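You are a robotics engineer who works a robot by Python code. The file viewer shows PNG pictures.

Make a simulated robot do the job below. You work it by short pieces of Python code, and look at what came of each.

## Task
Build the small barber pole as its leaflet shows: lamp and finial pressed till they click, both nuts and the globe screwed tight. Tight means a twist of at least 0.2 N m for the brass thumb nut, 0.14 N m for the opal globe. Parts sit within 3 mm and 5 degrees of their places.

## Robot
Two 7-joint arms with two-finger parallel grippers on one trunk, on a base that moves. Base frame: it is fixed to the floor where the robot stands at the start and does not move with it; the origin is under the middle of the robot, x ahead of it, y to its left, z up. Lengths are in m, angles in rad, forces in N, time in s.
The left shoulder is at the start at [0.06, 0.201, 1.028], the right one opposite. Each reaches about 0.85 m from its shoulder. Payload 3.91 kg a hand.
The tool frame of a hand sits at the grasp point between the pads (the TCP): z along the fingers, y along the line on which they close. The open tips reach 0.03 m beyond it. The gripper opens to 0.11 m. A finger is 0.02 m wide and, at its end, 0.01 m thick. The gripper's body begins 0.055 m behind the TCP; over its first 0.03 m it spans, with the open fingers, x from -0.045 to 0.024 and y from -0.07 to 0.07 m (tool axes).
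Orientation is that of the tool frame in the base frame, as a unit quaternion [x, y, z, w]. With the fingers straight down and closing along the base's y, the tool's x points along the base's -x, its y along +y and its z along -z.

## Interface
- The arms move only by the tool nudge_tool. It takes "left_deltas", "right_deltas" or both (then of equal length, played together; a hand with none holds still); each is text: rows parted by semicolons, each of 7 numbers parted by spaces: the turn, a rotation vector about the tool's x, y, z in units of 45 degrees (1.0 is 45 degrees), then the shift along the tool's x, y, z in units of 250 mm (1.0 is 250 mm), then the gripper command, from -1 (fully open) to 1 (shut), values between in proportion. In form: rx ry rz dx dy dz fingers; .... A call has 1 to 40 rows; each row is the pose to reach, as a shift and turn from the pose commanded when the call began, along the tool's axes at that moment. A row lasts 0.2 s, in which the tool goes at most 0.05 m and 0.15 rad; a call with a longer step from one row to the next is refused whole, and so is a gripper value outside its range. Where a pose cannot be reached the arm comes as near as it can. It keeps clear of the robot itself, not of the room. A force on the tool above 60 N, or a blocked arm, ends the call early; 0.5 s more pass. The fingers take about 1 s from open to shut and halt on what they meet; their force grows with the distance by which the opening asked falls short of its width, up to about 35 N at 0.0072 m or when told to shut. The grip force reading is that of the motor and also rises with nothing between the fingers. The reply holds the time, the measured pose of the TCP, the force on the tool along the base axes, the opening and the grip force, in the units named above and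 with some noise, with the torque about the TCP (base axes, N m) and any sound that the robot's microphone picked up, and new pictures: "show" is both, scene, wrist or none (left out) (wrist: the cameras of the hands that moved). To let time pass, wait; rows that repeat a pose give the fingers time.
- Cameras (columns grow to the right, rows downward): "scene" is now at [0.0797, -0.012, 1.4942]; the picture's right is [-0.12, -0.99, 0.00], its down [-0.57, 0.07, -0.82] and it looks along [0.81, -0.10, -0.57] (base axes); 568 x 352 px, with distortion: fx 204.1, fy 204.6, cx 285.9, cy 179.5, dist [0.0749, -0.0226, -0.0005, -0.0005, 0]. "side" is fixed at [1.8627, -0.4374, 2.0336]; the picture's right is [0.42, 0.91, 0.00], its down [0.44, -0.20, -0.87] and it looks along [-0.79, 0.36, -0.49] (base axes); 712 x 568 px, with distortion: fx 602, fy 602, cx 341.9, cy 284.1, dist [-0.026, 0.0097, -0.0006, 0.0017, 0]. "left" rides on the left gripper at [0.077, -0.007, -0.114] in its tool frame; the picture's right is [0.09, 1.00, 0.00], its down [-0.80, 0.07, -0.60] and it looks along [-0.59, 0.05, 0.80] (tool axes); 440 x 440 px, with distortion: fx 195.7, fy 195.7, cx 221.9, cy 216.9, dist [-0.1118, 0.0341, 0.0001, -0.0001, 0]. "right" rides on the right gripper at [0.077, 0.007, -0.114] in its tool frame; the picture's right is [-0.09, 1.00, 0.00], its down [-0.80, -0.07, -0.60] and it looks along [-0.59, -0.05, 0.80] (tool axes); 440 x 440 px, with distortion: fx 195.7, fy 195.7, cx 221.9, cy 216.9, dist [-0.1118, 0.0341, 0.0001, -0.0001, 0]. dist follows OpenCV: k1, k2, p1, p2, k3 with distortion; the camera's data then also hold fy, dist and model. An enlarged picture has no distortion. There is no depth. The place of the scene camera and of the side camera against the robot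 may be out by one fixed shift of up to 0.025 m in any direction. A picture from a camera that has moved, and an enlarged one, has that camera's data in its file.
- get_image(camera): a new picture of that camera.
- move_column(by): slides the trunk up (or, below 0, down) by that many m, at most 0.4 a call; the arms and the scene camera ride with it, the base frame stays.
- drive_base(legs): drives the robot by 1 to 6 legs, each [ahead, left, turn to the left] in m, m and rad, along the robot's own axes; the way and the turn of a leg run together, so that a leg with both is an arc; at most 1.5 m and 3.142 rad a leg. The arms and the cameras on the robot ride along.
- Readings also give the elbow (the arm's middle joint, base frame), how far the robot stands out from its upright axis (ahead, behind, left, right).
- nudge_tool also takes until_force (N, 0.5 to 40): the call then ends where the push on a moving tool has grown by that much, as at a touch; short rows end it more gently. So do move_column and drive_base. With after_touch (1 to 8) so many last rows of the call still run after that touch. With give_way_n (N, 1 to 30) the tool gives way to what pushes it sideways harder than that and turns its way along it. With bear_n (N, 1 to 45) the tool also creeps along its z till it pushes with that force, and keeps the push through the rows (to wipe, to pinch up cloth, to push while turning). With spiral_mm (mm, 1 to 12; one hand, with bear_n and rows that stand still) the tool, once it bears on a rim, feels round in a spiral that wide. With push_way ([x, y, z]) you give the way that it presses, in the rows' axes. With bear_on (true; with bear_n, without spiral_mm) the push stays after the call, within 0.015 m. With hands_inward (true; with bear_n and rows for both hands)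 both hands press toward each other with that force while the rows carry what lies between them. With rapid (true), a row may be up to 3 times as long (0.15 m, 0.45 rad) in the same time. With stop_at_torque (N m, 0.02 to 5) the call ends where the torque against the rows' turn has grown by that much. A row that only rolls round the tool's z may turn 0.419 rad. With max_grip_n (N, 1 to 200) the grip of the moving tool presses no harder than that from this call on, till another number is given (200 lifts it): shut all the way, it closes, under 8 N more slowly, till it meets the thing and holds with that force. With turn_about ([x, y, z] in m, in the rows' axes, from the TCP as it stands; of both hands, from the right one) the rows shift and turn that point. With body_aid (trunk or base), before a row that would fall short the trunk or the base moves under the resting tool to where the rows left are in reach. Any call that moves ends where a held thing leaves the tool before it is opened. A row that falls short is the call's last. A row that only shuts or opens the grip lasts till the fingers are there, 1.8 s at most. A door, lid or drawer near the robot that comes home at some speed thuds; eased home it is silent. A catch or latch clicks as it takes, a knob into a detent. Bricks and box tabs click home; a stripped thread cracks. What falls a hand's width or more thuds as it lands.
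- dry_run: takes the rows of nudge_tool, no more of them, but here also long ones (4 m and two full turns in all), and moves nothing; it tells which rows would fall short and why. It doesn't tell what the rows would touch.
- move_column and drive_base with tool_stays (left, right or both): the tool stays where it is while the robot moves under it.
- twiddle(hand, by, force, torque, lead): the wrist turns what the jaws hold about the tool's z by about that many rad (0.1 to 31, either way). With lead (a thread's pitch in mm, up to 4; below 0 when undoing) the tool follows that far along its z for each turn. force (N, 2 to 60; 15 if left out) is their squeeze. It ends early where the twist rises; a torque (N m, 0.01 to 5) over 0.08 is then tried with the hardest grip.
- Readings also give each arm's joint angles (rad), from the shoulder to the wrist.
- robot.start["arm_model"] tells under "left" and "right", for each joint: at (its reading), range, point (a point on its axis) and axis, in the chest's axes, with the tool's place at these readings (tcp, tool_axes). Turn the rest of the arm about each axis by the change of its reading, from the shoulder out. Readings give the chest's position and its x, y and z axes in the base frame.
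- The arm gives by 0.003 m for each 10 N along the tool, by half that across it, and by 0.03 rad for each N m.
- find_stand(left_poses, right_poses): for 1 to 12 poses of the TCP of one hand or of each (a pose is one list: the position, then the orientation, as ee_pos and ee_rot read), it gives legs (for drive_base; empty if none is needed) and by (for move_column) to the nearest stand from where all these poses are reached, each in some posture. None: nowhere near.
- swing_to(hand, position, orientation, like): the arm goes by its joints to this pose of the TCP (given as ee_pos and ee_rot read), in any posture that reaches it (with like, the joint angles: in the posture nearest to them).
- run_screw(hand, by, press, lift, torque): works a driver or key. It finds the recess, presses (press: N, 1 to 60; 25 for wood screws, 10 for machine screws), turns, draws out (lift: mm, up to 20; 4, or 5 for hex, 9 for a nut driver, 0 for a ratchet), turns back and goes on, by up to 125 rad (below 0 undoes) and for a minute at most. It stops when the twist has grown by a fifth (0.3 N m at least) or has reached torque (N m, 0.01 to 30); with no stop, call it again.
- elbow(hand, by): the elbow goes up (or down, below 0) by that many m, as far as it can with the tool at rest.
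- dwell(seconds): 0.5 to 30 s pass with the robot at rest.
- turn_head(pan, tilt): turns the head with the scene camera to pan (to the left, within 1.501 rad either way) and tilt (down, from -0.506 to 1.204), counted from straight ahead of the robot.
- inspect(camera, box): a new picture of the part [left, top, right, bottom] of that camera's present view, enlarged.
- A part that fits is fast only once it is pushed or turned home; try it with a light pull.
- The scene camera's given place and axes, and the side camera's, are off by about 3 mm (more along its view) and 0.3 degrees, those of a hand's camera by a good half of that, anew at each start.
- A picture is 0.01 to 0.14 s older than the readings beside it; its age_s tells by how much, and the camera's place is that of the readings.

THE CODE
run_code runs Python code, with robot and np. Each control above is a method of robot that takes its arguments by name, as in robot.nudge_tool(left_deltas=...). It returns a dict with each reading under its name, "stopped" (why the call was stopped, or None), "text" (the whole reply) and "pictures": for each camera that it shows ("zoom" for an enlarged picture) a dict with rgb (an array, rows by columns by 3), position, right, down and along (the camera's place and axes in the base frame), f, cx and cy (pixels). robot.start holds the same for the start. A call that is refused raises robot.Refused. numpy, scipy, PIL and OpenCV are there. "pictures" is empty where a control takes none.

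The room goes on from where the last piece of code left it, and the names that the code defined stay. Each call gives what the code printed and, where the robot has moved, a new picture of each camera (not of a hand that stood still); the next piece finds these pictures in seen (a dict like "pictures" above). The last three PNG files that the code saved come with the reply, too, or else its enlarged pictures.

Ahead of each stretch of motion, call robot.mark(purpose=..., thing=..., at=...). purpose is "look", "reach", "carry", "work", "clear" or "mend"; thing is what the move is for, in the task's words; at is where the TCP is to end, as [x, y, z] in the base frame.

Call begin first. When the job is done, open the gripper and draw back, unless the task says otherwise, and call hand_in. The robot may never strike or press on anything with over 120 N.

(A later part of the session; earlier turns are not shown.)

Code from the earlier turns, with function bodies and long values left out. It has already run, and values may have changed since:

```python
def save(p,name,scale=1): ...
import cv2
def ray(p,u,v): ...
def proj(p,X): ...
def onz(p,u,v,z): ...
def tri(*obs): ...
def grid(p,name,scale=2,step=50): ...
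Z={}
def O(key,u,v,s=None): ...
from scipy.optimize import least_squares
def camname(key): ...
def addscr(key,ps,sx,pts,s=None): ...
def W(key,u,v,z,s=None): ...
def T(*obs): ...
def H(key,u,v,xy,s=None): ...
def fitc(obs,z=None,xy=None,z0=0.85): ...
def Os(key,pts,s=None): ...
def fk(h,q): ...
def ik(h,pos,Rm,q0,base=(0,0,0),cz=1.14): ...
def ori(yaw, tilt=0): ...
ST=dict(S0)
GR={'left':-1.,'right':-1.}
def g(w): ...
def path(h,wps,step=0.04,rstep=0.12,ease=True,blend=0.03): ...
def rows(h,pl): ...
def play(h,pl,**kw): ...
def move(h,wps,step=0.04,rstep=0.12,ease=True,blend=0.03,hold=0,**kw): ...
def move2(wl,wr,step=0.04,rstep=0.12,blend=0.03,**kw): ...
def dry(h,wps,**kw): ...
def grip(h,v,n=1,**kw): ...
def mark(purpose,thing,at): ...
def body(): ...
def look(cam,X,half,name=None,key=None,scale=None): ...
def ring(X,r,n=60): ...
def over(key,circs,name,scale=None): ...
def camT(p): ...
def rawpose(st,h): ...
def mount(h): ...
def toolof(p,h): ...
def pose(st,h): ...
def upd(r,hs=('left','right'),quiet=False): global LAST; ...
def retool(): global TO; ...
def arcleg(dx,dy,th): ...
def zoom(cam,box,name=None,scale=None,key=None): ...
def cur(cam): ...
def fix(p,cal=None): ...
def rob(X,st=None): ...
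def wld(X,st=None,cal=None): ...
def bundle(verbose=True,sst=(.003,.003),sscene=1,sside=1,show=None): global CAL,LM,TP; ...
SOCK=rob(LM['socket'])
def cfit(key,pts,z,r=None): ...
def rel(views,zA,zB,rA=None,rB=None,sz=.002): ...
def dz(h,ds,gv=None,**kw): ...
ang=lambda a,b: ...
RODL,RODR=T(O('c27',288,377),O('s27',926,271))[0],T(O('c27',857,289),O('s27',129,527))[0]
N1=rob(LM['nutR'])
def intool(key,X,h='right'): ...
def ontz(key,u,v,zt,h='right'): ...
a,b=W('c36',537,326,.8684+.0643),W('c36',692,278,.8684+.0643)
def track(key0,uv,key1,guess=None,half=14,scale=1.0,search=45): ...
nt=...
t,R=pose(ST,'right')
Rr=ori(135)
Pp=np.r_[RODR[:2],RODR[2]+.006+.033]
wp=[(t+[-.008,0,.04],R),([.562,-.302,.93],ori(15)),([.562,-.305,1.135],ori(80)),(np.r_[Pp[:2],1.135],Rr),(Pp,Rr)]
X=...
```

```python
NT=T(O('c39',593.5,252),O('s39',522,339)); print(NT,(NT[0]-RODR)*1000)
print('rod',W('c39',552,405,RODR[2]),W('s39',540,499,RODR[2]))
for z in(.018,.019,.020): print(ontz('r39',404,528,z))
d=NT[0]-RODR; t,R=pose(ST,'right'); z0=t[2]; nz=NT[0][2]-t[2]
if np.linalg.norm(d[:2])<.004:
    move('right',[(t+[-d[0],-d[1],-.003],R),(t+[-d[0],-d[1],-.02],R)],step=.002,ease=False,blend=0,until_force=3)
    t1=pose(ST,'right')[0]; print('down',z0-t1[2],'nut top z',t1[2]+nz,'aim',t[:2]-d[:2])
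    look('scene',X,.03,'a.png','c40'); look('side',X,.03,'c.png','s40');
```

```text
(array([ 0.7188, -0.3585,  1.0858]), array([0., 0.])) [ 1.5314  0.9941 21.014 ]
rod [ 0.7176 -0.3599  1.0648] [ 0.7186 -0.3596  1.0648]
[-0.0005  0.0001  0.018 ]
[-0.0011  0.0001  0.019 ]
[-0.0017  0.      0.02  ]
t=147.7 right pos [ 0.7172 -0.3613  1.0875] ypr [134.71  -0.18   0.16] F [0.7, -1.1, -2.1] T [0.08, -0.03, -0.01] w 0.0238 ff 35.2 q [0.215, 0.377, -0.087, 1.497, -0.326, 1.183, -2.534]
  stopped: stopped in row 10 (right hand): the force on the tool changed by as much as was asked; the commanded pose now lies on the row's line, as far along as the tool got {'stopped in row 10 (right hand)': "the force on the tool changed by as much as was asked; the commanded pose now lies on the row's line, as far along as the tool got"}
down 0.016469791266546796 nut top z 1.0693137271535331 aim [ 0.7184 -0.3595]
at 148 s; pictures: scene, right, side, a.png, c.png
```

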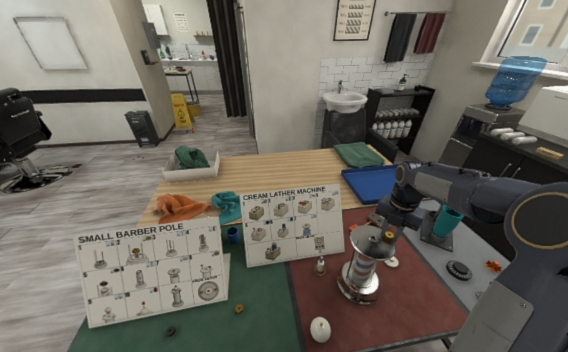

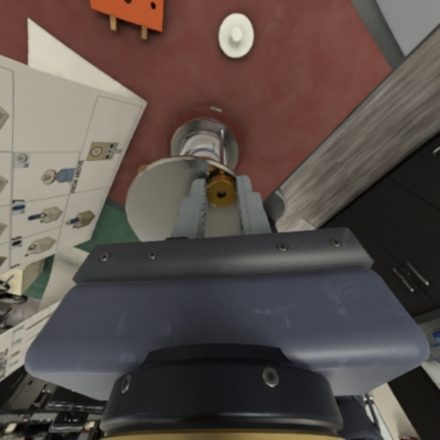

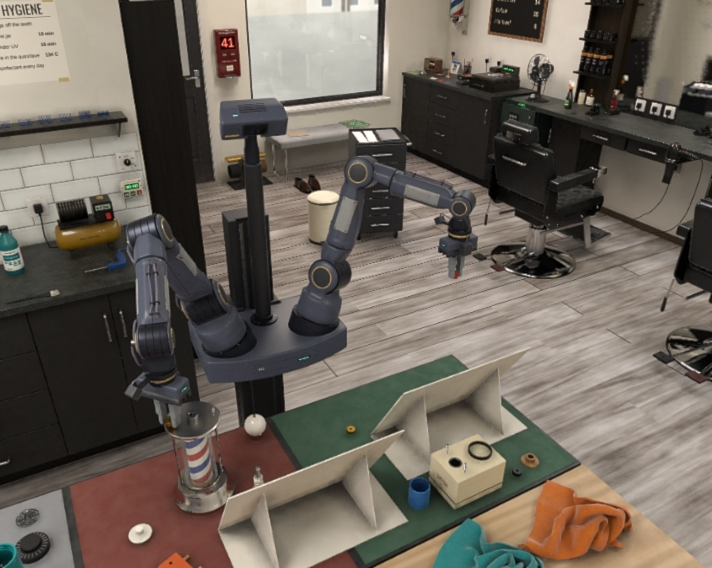

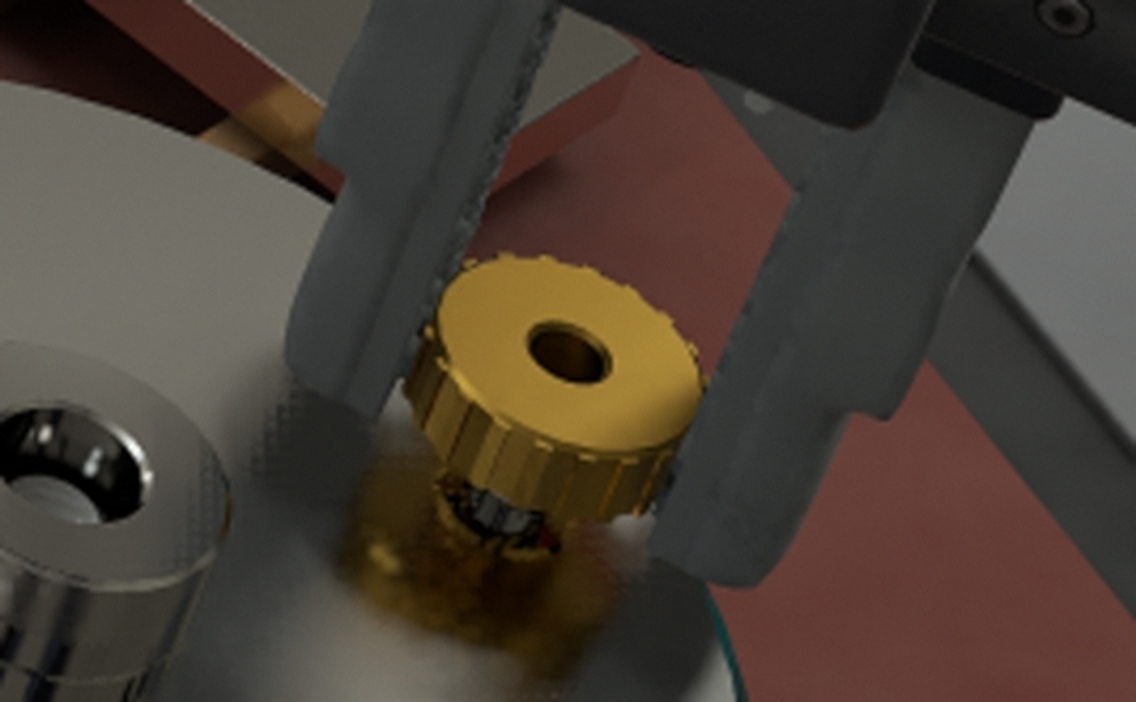

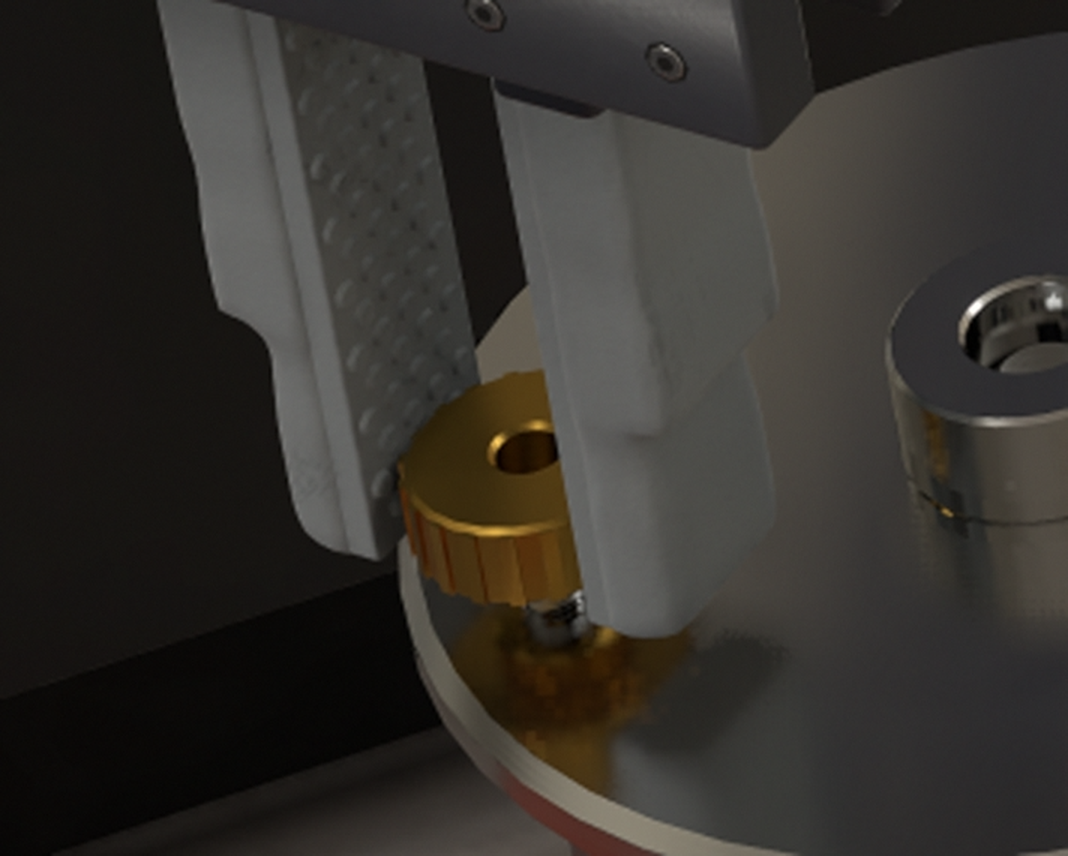

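```python
def roll(h,ang,step=0.35,lead=0.,hold=0,gv=None,**kw):
    gv=GR[h] if gv is None else gv
    n=int(np.ceil(abs(ang)/step-1e-9)); A=list(np.linspace(0,ang,n+1)[1:])+[ang]*hold
    r=robot.nudge_tool(**{h+'_deltas':'; '.join(f'0 0 {a/(np.pi/4):.5f} 0 0 {lead*a/(2*np.pi)/.25:.6f} {gv:.4f}' for a in A)},**kw); GR[h]=gv; return upd(r,[h])
print(T(O('c40',570,352),O('s40',527,447)))
t,R=pose(ST,'right'); z0=t[2]
mark('work','brass thumb nut',t-[0,0,.004])
roll('right',5.2,step=.35,hold=2,bear_n=2,stop_at_torque=.15)
print('down',z0-pose(ST,'right')[0][2])
look('scene',X,.03,'a.png','c41'); look('side',X,.03,'c.png','s41');
```

```text
(array([ 0.7173, -0.3598,  1.0708]), array([0., 0.]))
t=151.2 right pos [ 0.7184 -0.3593  1.0881] ypr [-163.38   -0.04   -0.12] F [2.6, 0.8, -0.3] T [0.02, 0.01, 0.01] w 0.0238 ff 35.8 q [-0.429, 0.581, -1.084, 1.503, 0.227, 1.159, 2.25]
  stopped: None {'left_mean force': [-0.34, 0.6, 0.11], 'right_mean force': [1.66, 1.25, 0.61]}
down -0.0006272583192210579
at 151 s; pictures: scene, right, side, a.png, c.png
```

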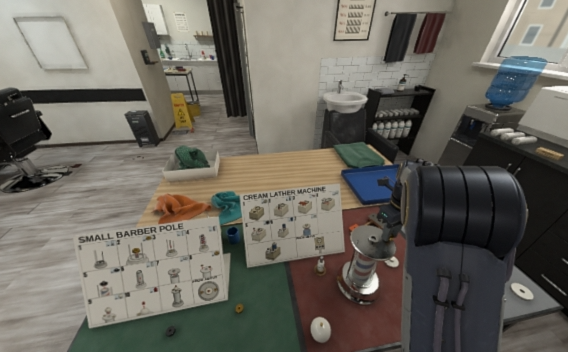

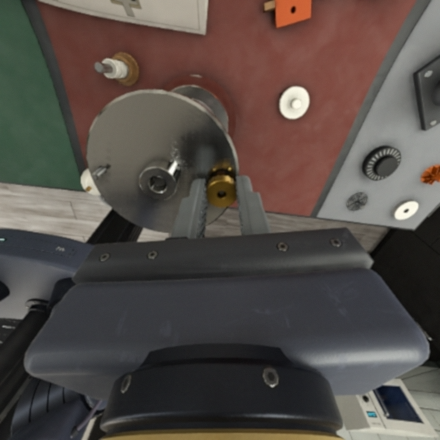

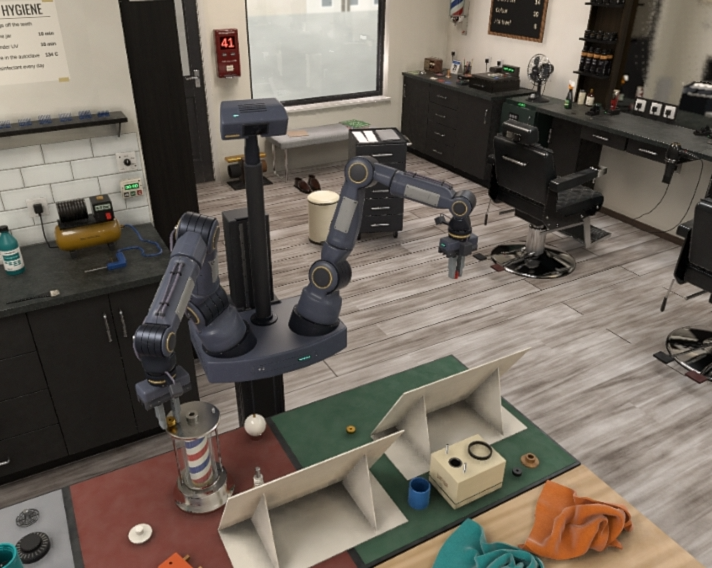

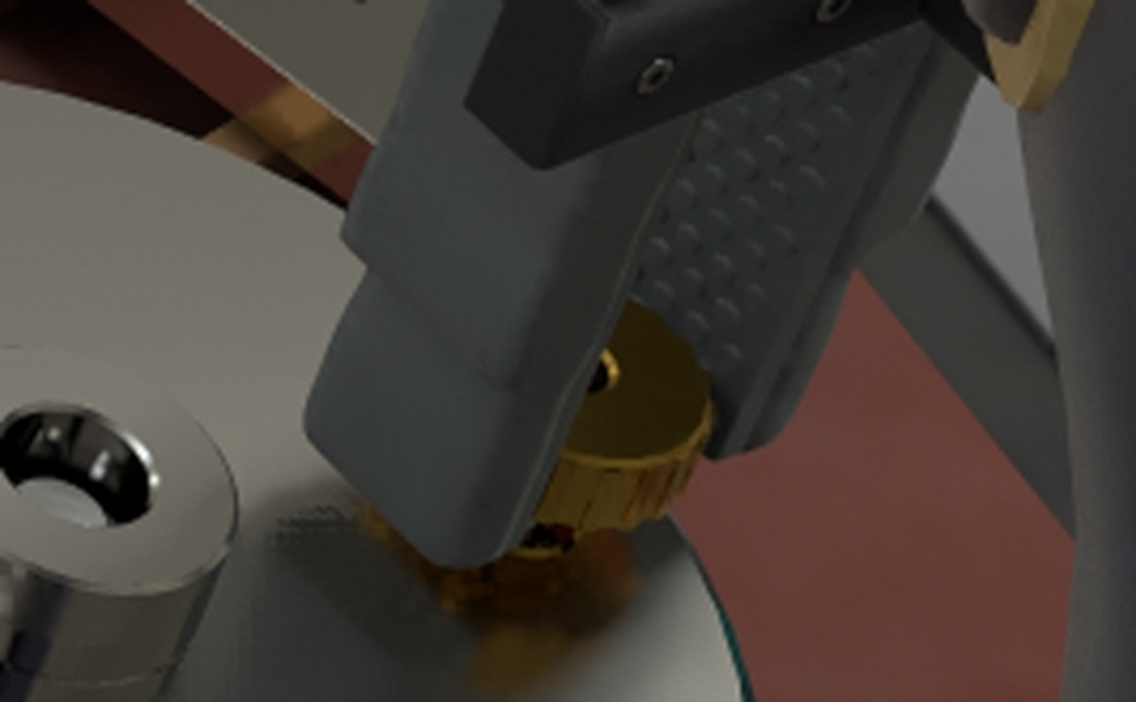

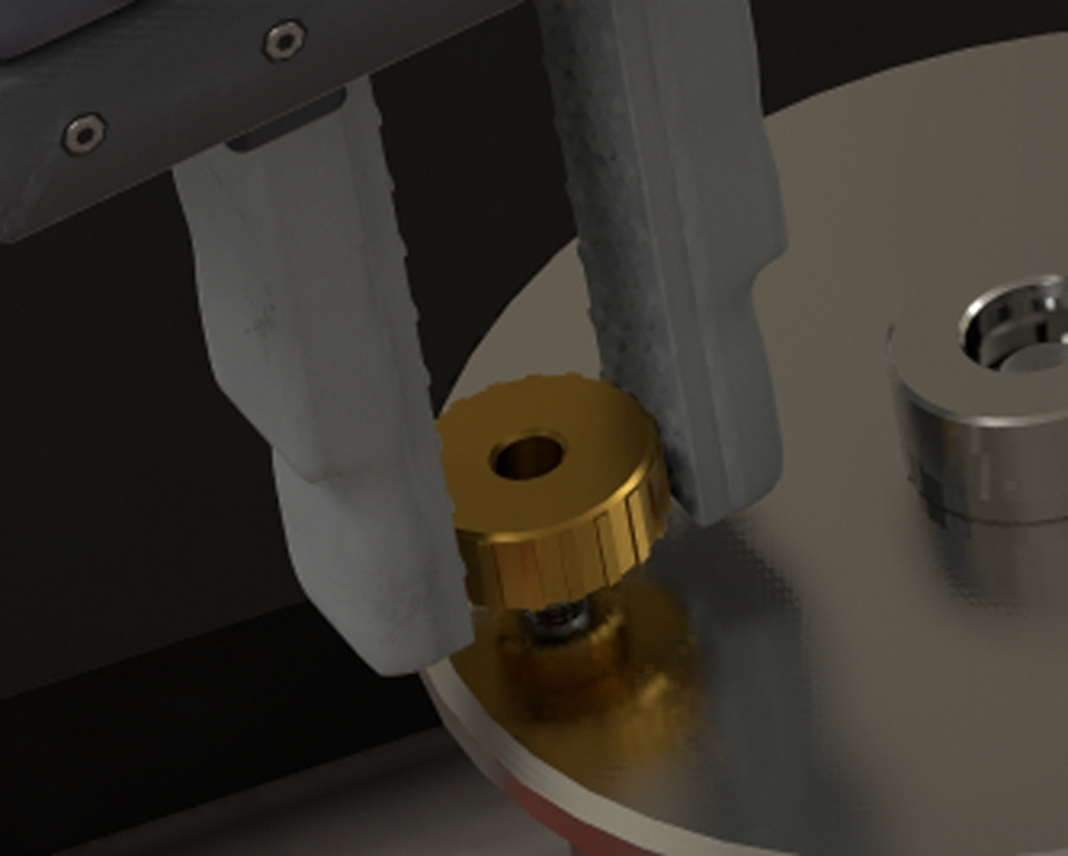

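```python
print(H('s40',527,447,RODR),H('s41',528,455.5,RODR))
print(cfit('s40',[(404,478),(440,522),(500,537),(560,528),(445,407),(515,373)],1.0708,.0127),cfit('s41',[(452,530),(500,544),(570,532),(635,497),(662,445),(610,383),(540,377),(470,400)],1.0708,.0127))
t,R=pose(ST,'right'); z0=t[2]
mark('work','brass thumb nut',t-[0,0,.004])
r=robot.twiddle(hand='right',by=24,force=15,torque=0.27,lead=1.3); upd(r,['right']); print(r['text'][-500:])
print('down',z0-pose(ST,'right')[0][2])
look('scene',X,.03,'a.png','c42'); look('right',X,.035,'b.png','r42'); look('side',X,.03,'c.png','s42');
```

```text
(np.float64(1.070730141559872), np.float64(0.00033357140801128996)) (np.float64(1.0696142868598608), np.float64(0.0003863882589340705))
[ 0.7183 -0.3593  1.0708] [ 0.7195 -0.3593  1.0708]
t=211.7 right pos [ 0.719  -0.36    1.0855] ypr [-99.23  -0.09  -0.91] F [0.3, -0.3, -0.5] T [0.0, 0.04, -0.02] w 0.038 ff 0.1 q [-0.316, 0.517, -0.878, 1.494, 0.077, 1.15, 1.244]
  stopped: None {'left_mean force': [-0.41, -0.12, 0.33], 'right_mean force': [-0.22, 0.25, -0.8], 'fingers rolled': 23.998, 'strokes': 9}
[0.0, 0.04, -0.02]
right_gripper_width: 0.038
right_finger_force: 0.1
right_joint angles: [-0.316, 0.517, -0.878, 1.494, 0.077, 1.15, 1.244]
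right_elbow: [0.469, -0.2288, 1.4224]
trunk travel left (down, up): [-0.572, 0.018]
robot x, y, heading: [0.2551, 0.0254, 0.0]
stands out: [0.528, 0.287, 0.576, 0.437]
chest position: [0.2539, 0.0268, 1.1275]
chest axes: [[1.0, -0.0008, -0.0014], [0.0008, 1.0, -0.0003], [0.0014, 0.0003, 1.0]]
head pan, tilt: [-0.119, 0.609]
fingers rolled: 23.998
strokes: 9
down 0.0025357808792534353
at 212 s; pictures: scene, right, side, a.png, b.png, c.png
```

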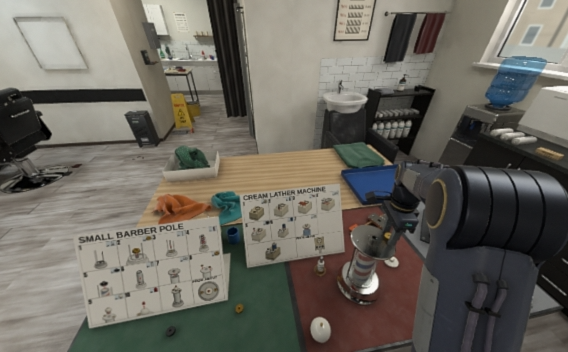

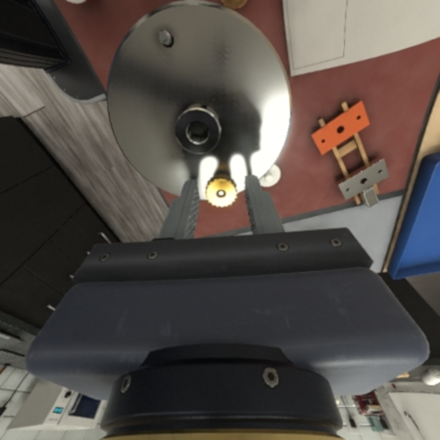

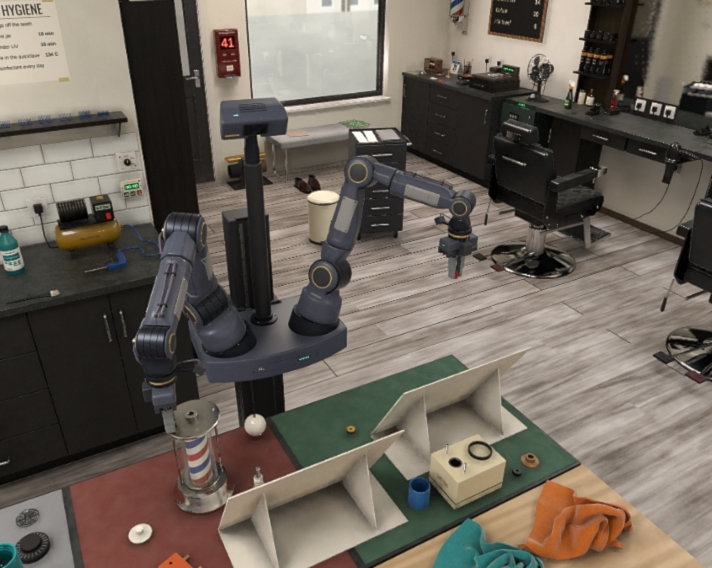

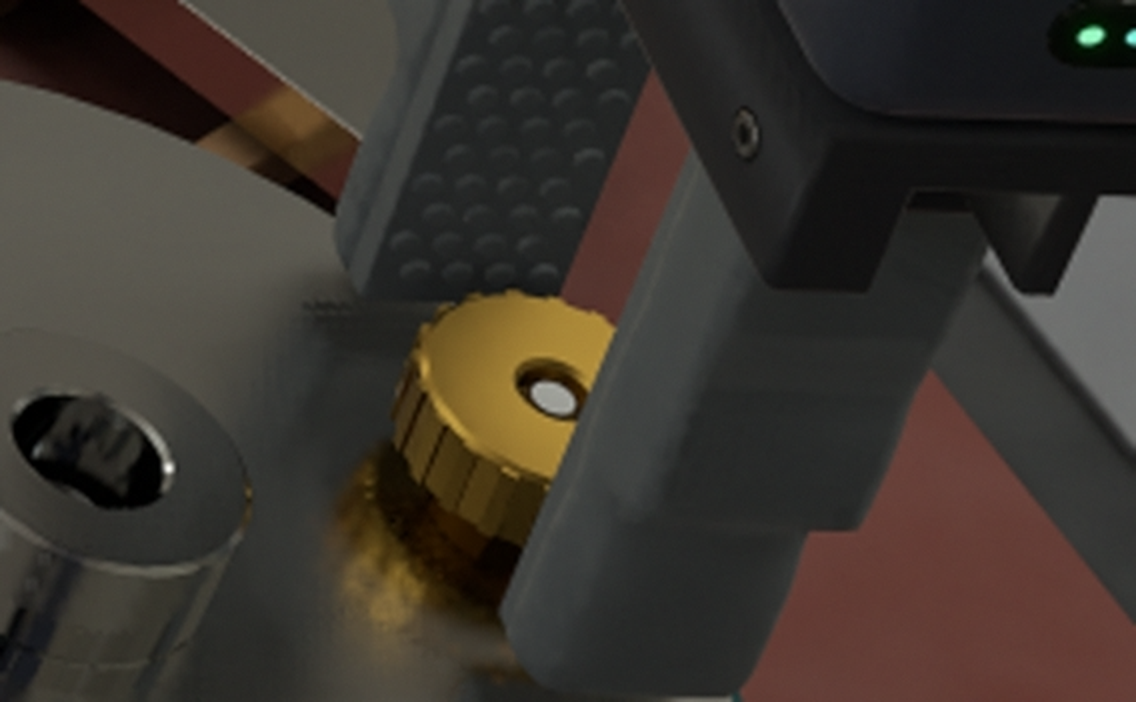

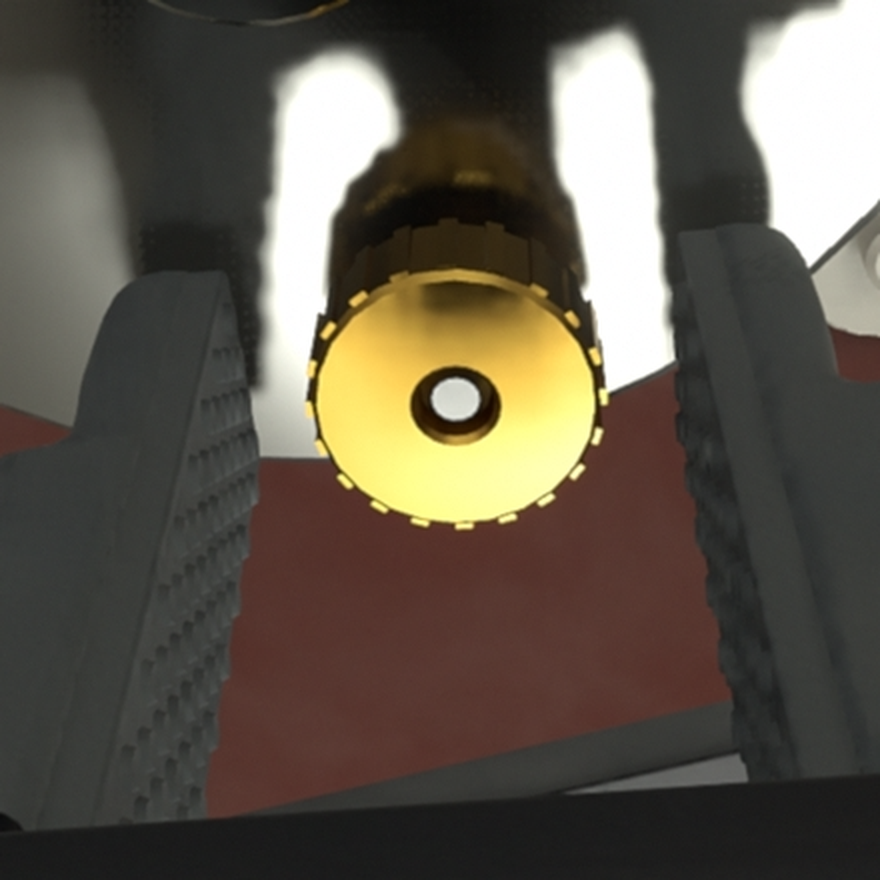

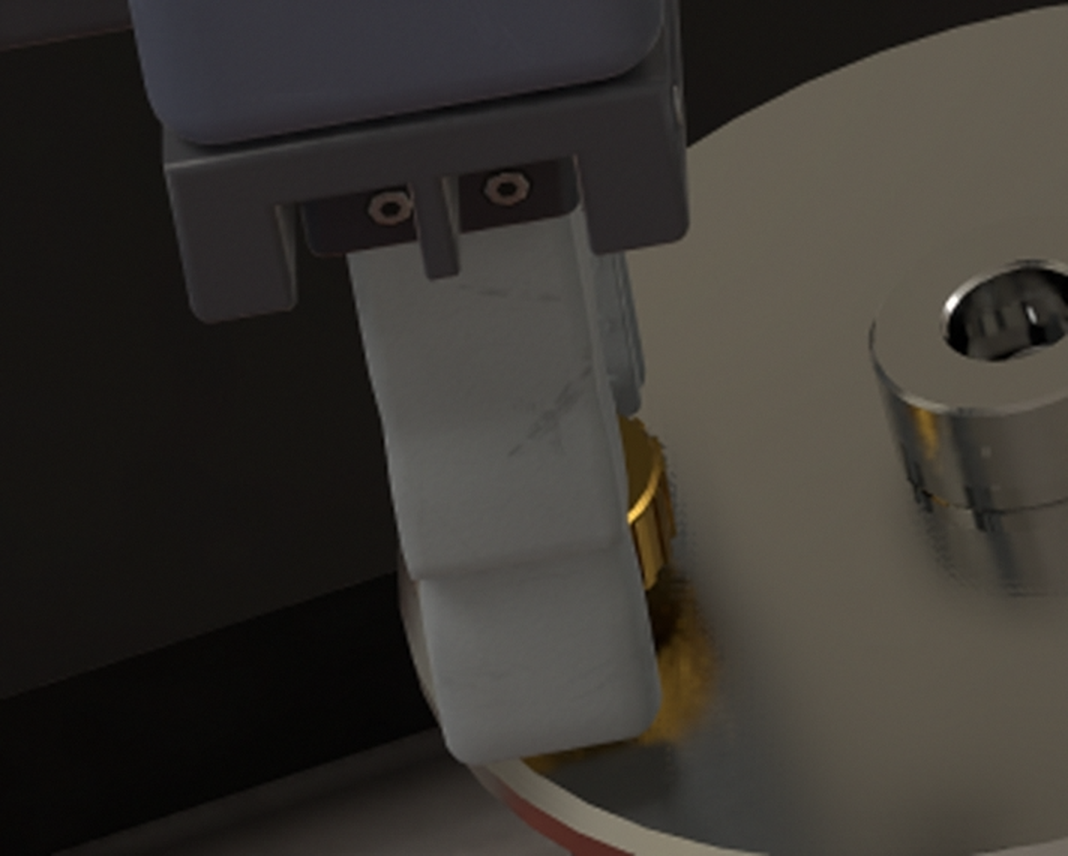

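```python
GR['right']=g(.038)
Xc=np.r_[SOCK[:2],1.055]
look('scene',Xc,.065,'a.png','c43'); look('side',Xc,.06,'b.png','s43'); look('side',SOCK+[0,0,.08],.11,'c.png','s43b');
```

```text
at 212 s; pictures: a.png, b.png, c.png
```

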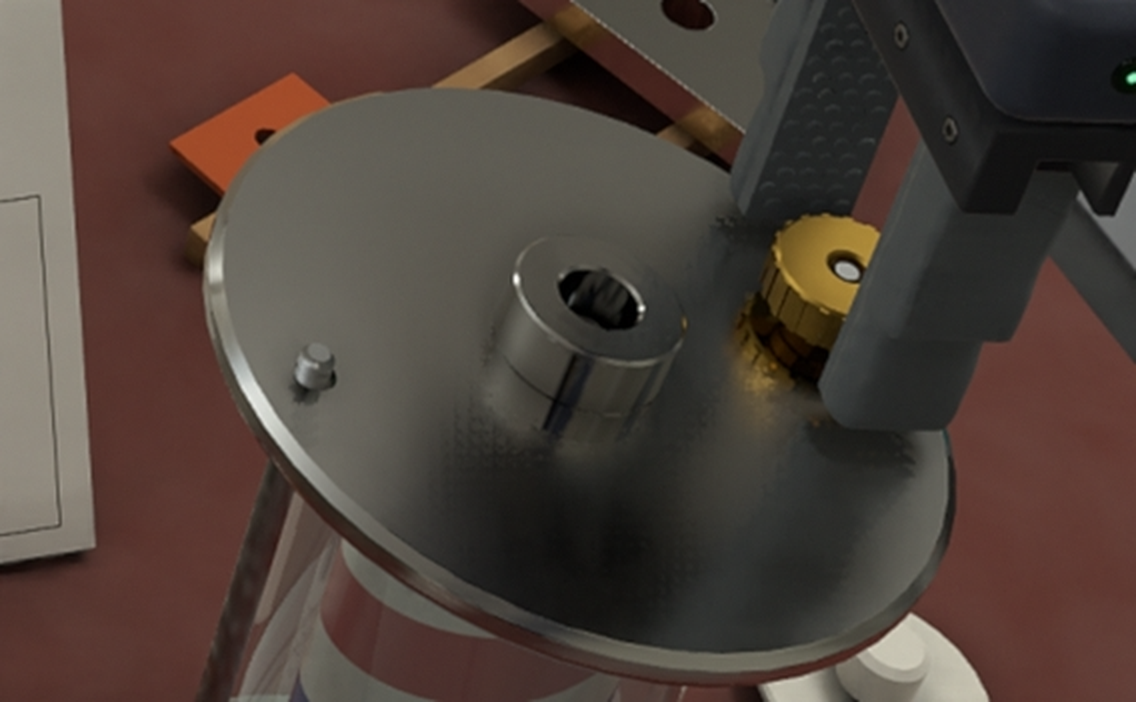

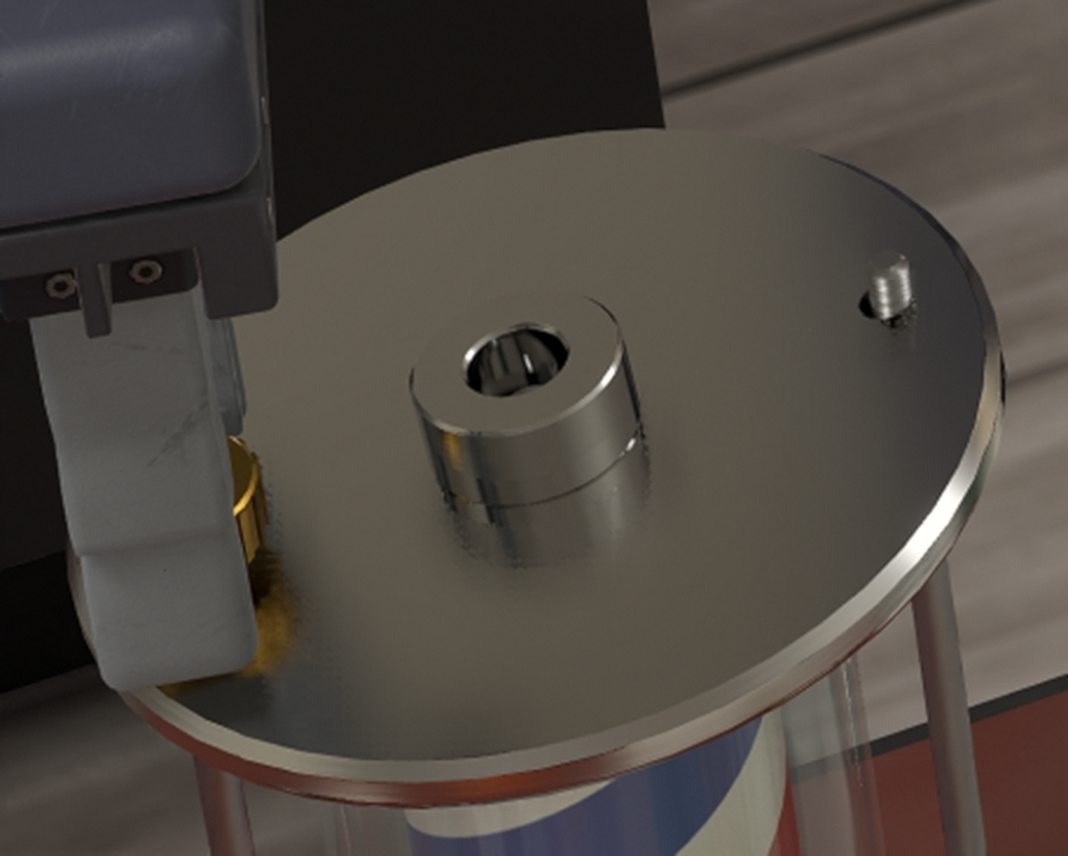

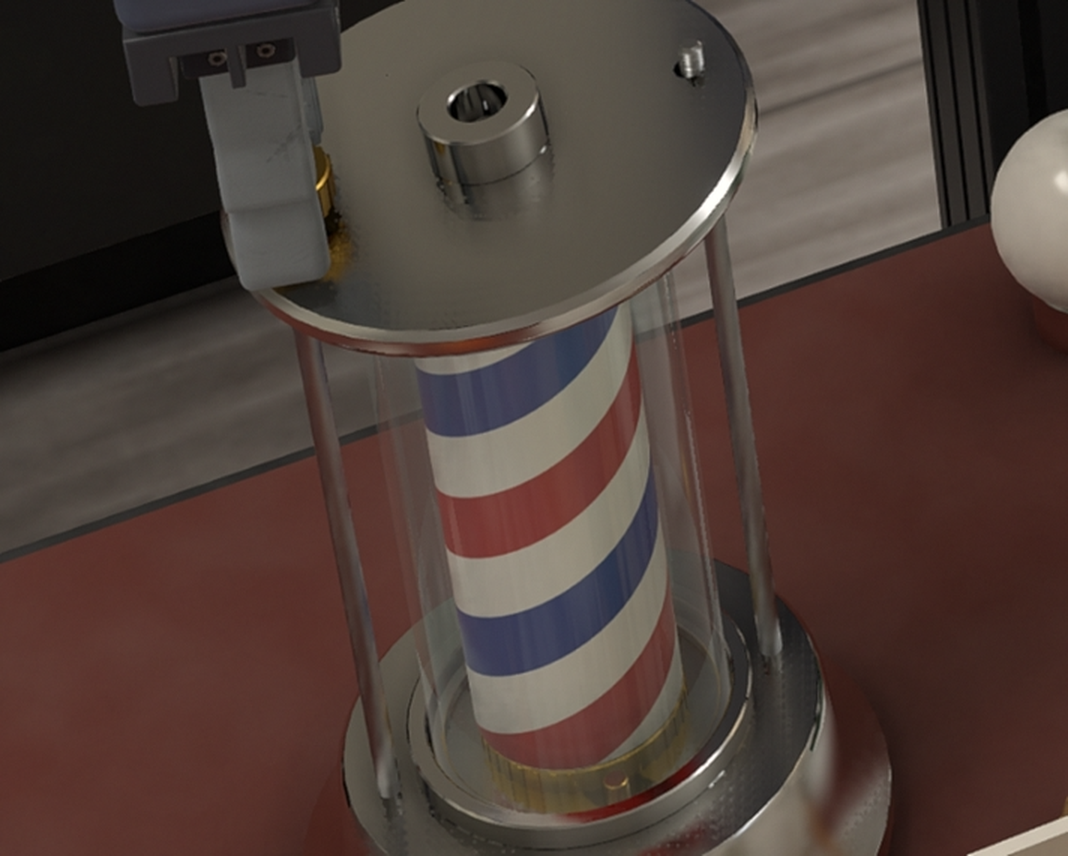

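```python
def fitc3(obs,x0):
    Rr_=[ray(fix(p),u,v) for p,u,v in obs]
    def res(x):
        n=np.array([-x[4],-x[5],1.]); return [np.linalg.norm(o+d*((x[:3]-o)@n)/(d@n)-x[:3])-x[3] for o,d in Rr_]
    o=least_squares(res,[*x0,0,0],x_scale=.001); return o.x,np.sqrt(np.mean(o.fun**2))*1000
pl=Os('s43',[(160,688),(250,742),(400,762),(580,735),(750,660),(900,545),(985,410),(965,258),(880,180),(760,138),(630,128),(480,150),(330,210)])+Os('c43',[(222,270),(255,385),(350,508),(500,605),(680,652),(830,638),(920,575),(948,480),(700,160),(580,110),(440,88),(320,112),(245,180)])
x,e=fitc3(pl,[.714,-.308,1.054,.064]); print(x,e,np.degrees(x[4:]))
for nm,P in(('R',RODR),('L',RODL)): print(nm,x[2]+x[4]*(P[0]-x[0])+x[5]*(P[1]-x[1]))
print('hub',T(O('s43',516,358),O('c43',601,297)),'hub before',T(O('s34',527,371),O('c34',598,312)))
print('hub after release',H('s36',517,284,[.714,-.3083]),H('s34',527,371,[.714,-.3083]))
print('hole L',T(O('s43',885,305),O('c43',315,376)))
print('nut top',H('c42',558,388,RODR),'rod tip',H('c42',553,399,RODR))
print(intool('r42',W('r42',456,405,1.066)),ontz('r42',456,405,.0185))
print('tips',H('s42',555,754,np.array(RODR[:2])+.03*np.array([np.cos(np.radians(-9.2)),np.sin(np.radians(-9.2))])))
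```

```text
[ 0.7138 -0.3084  1.0542  0.064   0.0027  0.0734] 0.513765779686798 [0.1519 4.2078]
R 1.0505065311109845
L 1.0581039697553987
hub (array([ 0.7143, -0.3097,  1.0685]), array([0., 0.])) hub before (array([ 0.714 , -0.3089,  1.0657]), array([0.0004, 0.0004]))
hub after release (np.float64(1.0658822603148175), np.float64(0.0001600624858378326)) (np.float64(1.0654456736355715), np.float64(0.00018862122771820086))
hole L (array([ 0.7118, -0.2571,  1.0572]), array([0.0002, 0.0002]))
nut top (np.float64(1.0666206790972925), np.float64(0.00021367681961274206)) rod tip (np.float64(1.0649746405462417), np.float64(0.00019437614760001485))
[-0.0004 -0.0002  0.0196] [ 0.0003 -0.0001  0.0185]
tips (np.float64(1.0562007418075445), np.float64(0.000313099089174678))
at 212 s; pictures: none, as the robot has not moved
```

```python
t,R=pose(ST,'right')
mark('mend','brass thumb nut',t+[0,0,.0006])
grip('right',1,max_grip_n=20)
roll('right',-3.5,step=.35,lead=.001,hold=1)
look('scene',Xc,.065,'a.png','c44'); look('side',Xc,.06,'b.png','s44');
```

```text
t=214.1 right pos [ 0.7174 -0.3601  1.0851] ypr [-99.25  -0.43  -1.2 ] F [-1.3, -4.3, 0.1] T [-0.06, -0.02, 0.05] w 0.0225 ff 20.1 q [-0.318, 0.52, -0.878, 1.492, 0.073, 1.154, 1.248]
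  stopped: None {'left_mean force': [0.12, 0.1, 0.13], 'right_mean force': [-0.17, -0.7, -0.06]}
t=216.6 right pos [ 0.7181 -0.36    1.0857] ypr [101.64   0.16   1.  ] F [-1.7, -3.1, 0.2] T [-0.19, -0.01, -0.02] w 0.0227 ff 19.9 q [0.182, 0.389, -0.129, 1.499, -0.319, 1.182, -1.96]
at 217 s; pictures: scene, right, side, a.png, b.png
```

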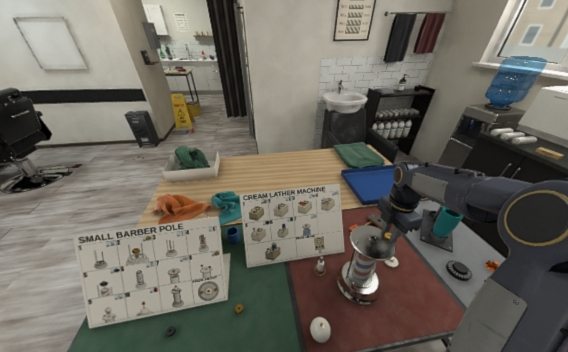

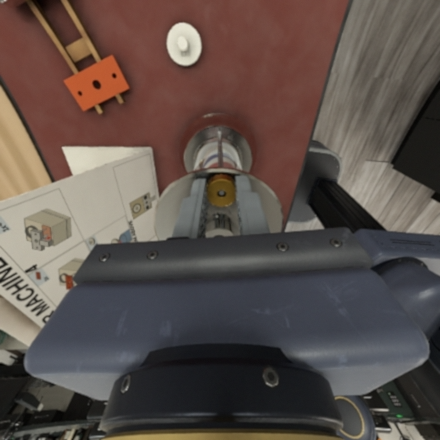

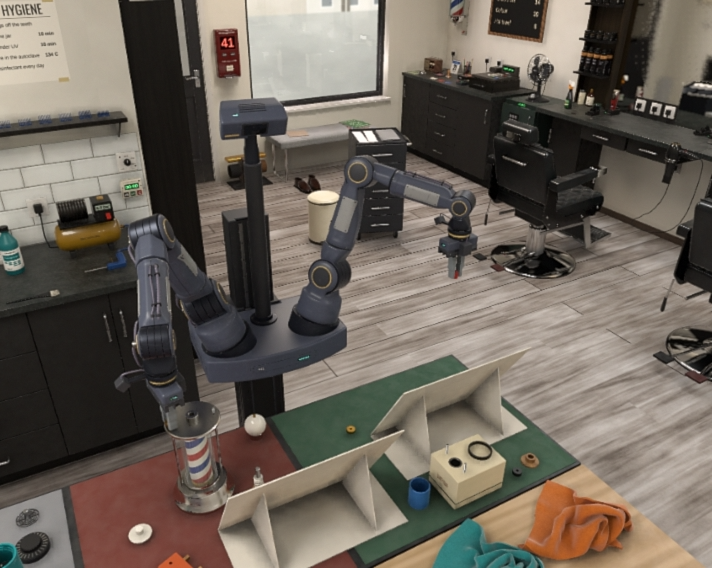

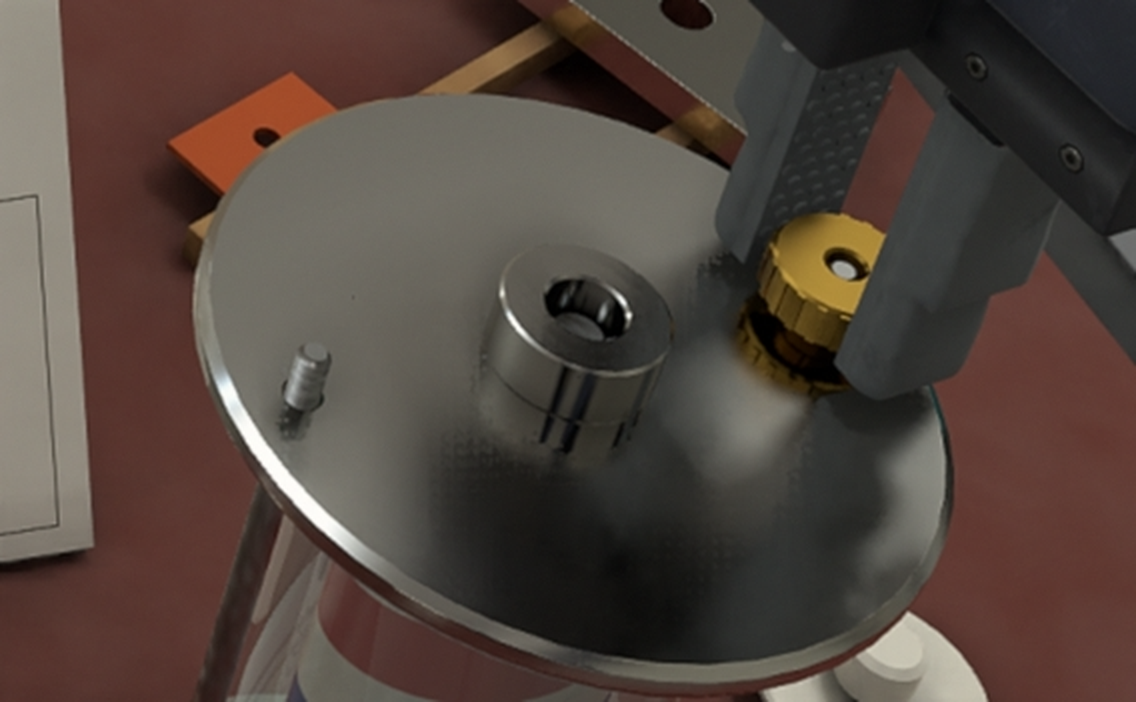

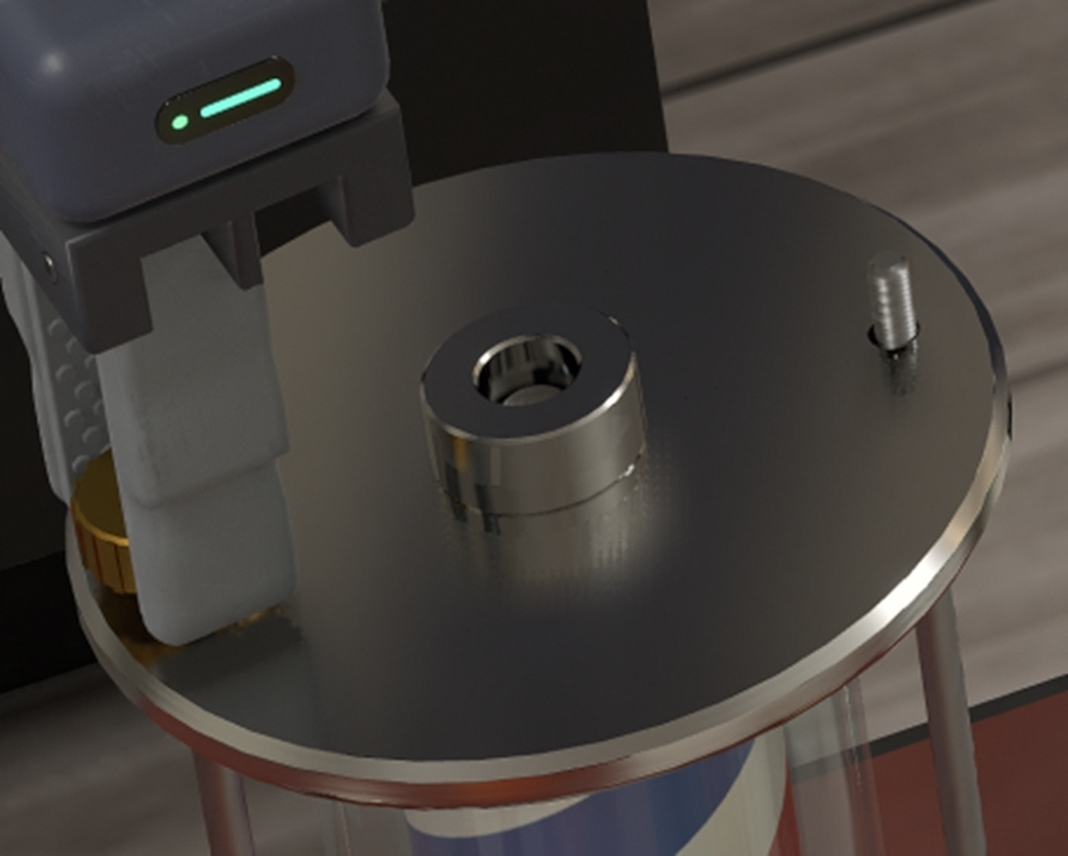

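```python
t,R=pose(ST,'right')
N2=rob(LM['nutL']); Rn=ori(110)
wp=[(t+[0,0,.055],R),([.70,-.17,1.135],ori(104)),(N2+[0,-.01,.15],Rn,g(.044)),(N2+[0,0,.05],Rn)]
dry('right',wp+[(N2+[0,0,.018],Rn)],blend=.02)
mark('clear','brass thumb nut',t+[0,0,.055])
grip('right',g(.038))
mark('reach','second brass thumb nut',N2+[0,0,.018])
move('right',wp,blend=.022,hold=1); print(N2+[0,0,.05])
look('right',N2,.035,'a.png','r45'); look('side',N2+[0,0,.02],.04,'b.png','s45'); look('side',Xc,.06,'c.png','s45b');
```

```text
20 rows: every row is in reach
t=217.5 right pos [ 0.7197 -0.3591  1.0863] ypr [101.7   -0.28   0.77] F [0.5, 0.9, 0.2] T [-0.01, 0.01, -0.03] w 0.0373 ff 0.0 q [0.187, 0.389, -0.127, 1.494, -0.311, 1.185, -1.969]
  stopped: None {'left_mean force': [-0.02, -0.15, -0.07], 'right_mean force': [0.03, -1.25, -0.63]}
t=222.0 right pos [0.6735 0.1289 0.8669] ypr [109.64  -0.03   0.49] F [0.4, 0.3, -0.7] T [0.01, -0.01, -0.01] w 0.0435 ff 0.0 q [-0.616, 1.189, 0.03, 1.506, -0.471, 0.723, -0.885]
[0.6736 0.1299 0.8686]
at 222 s; pictures: scene, right, side, a.png, b.png, c.png
```

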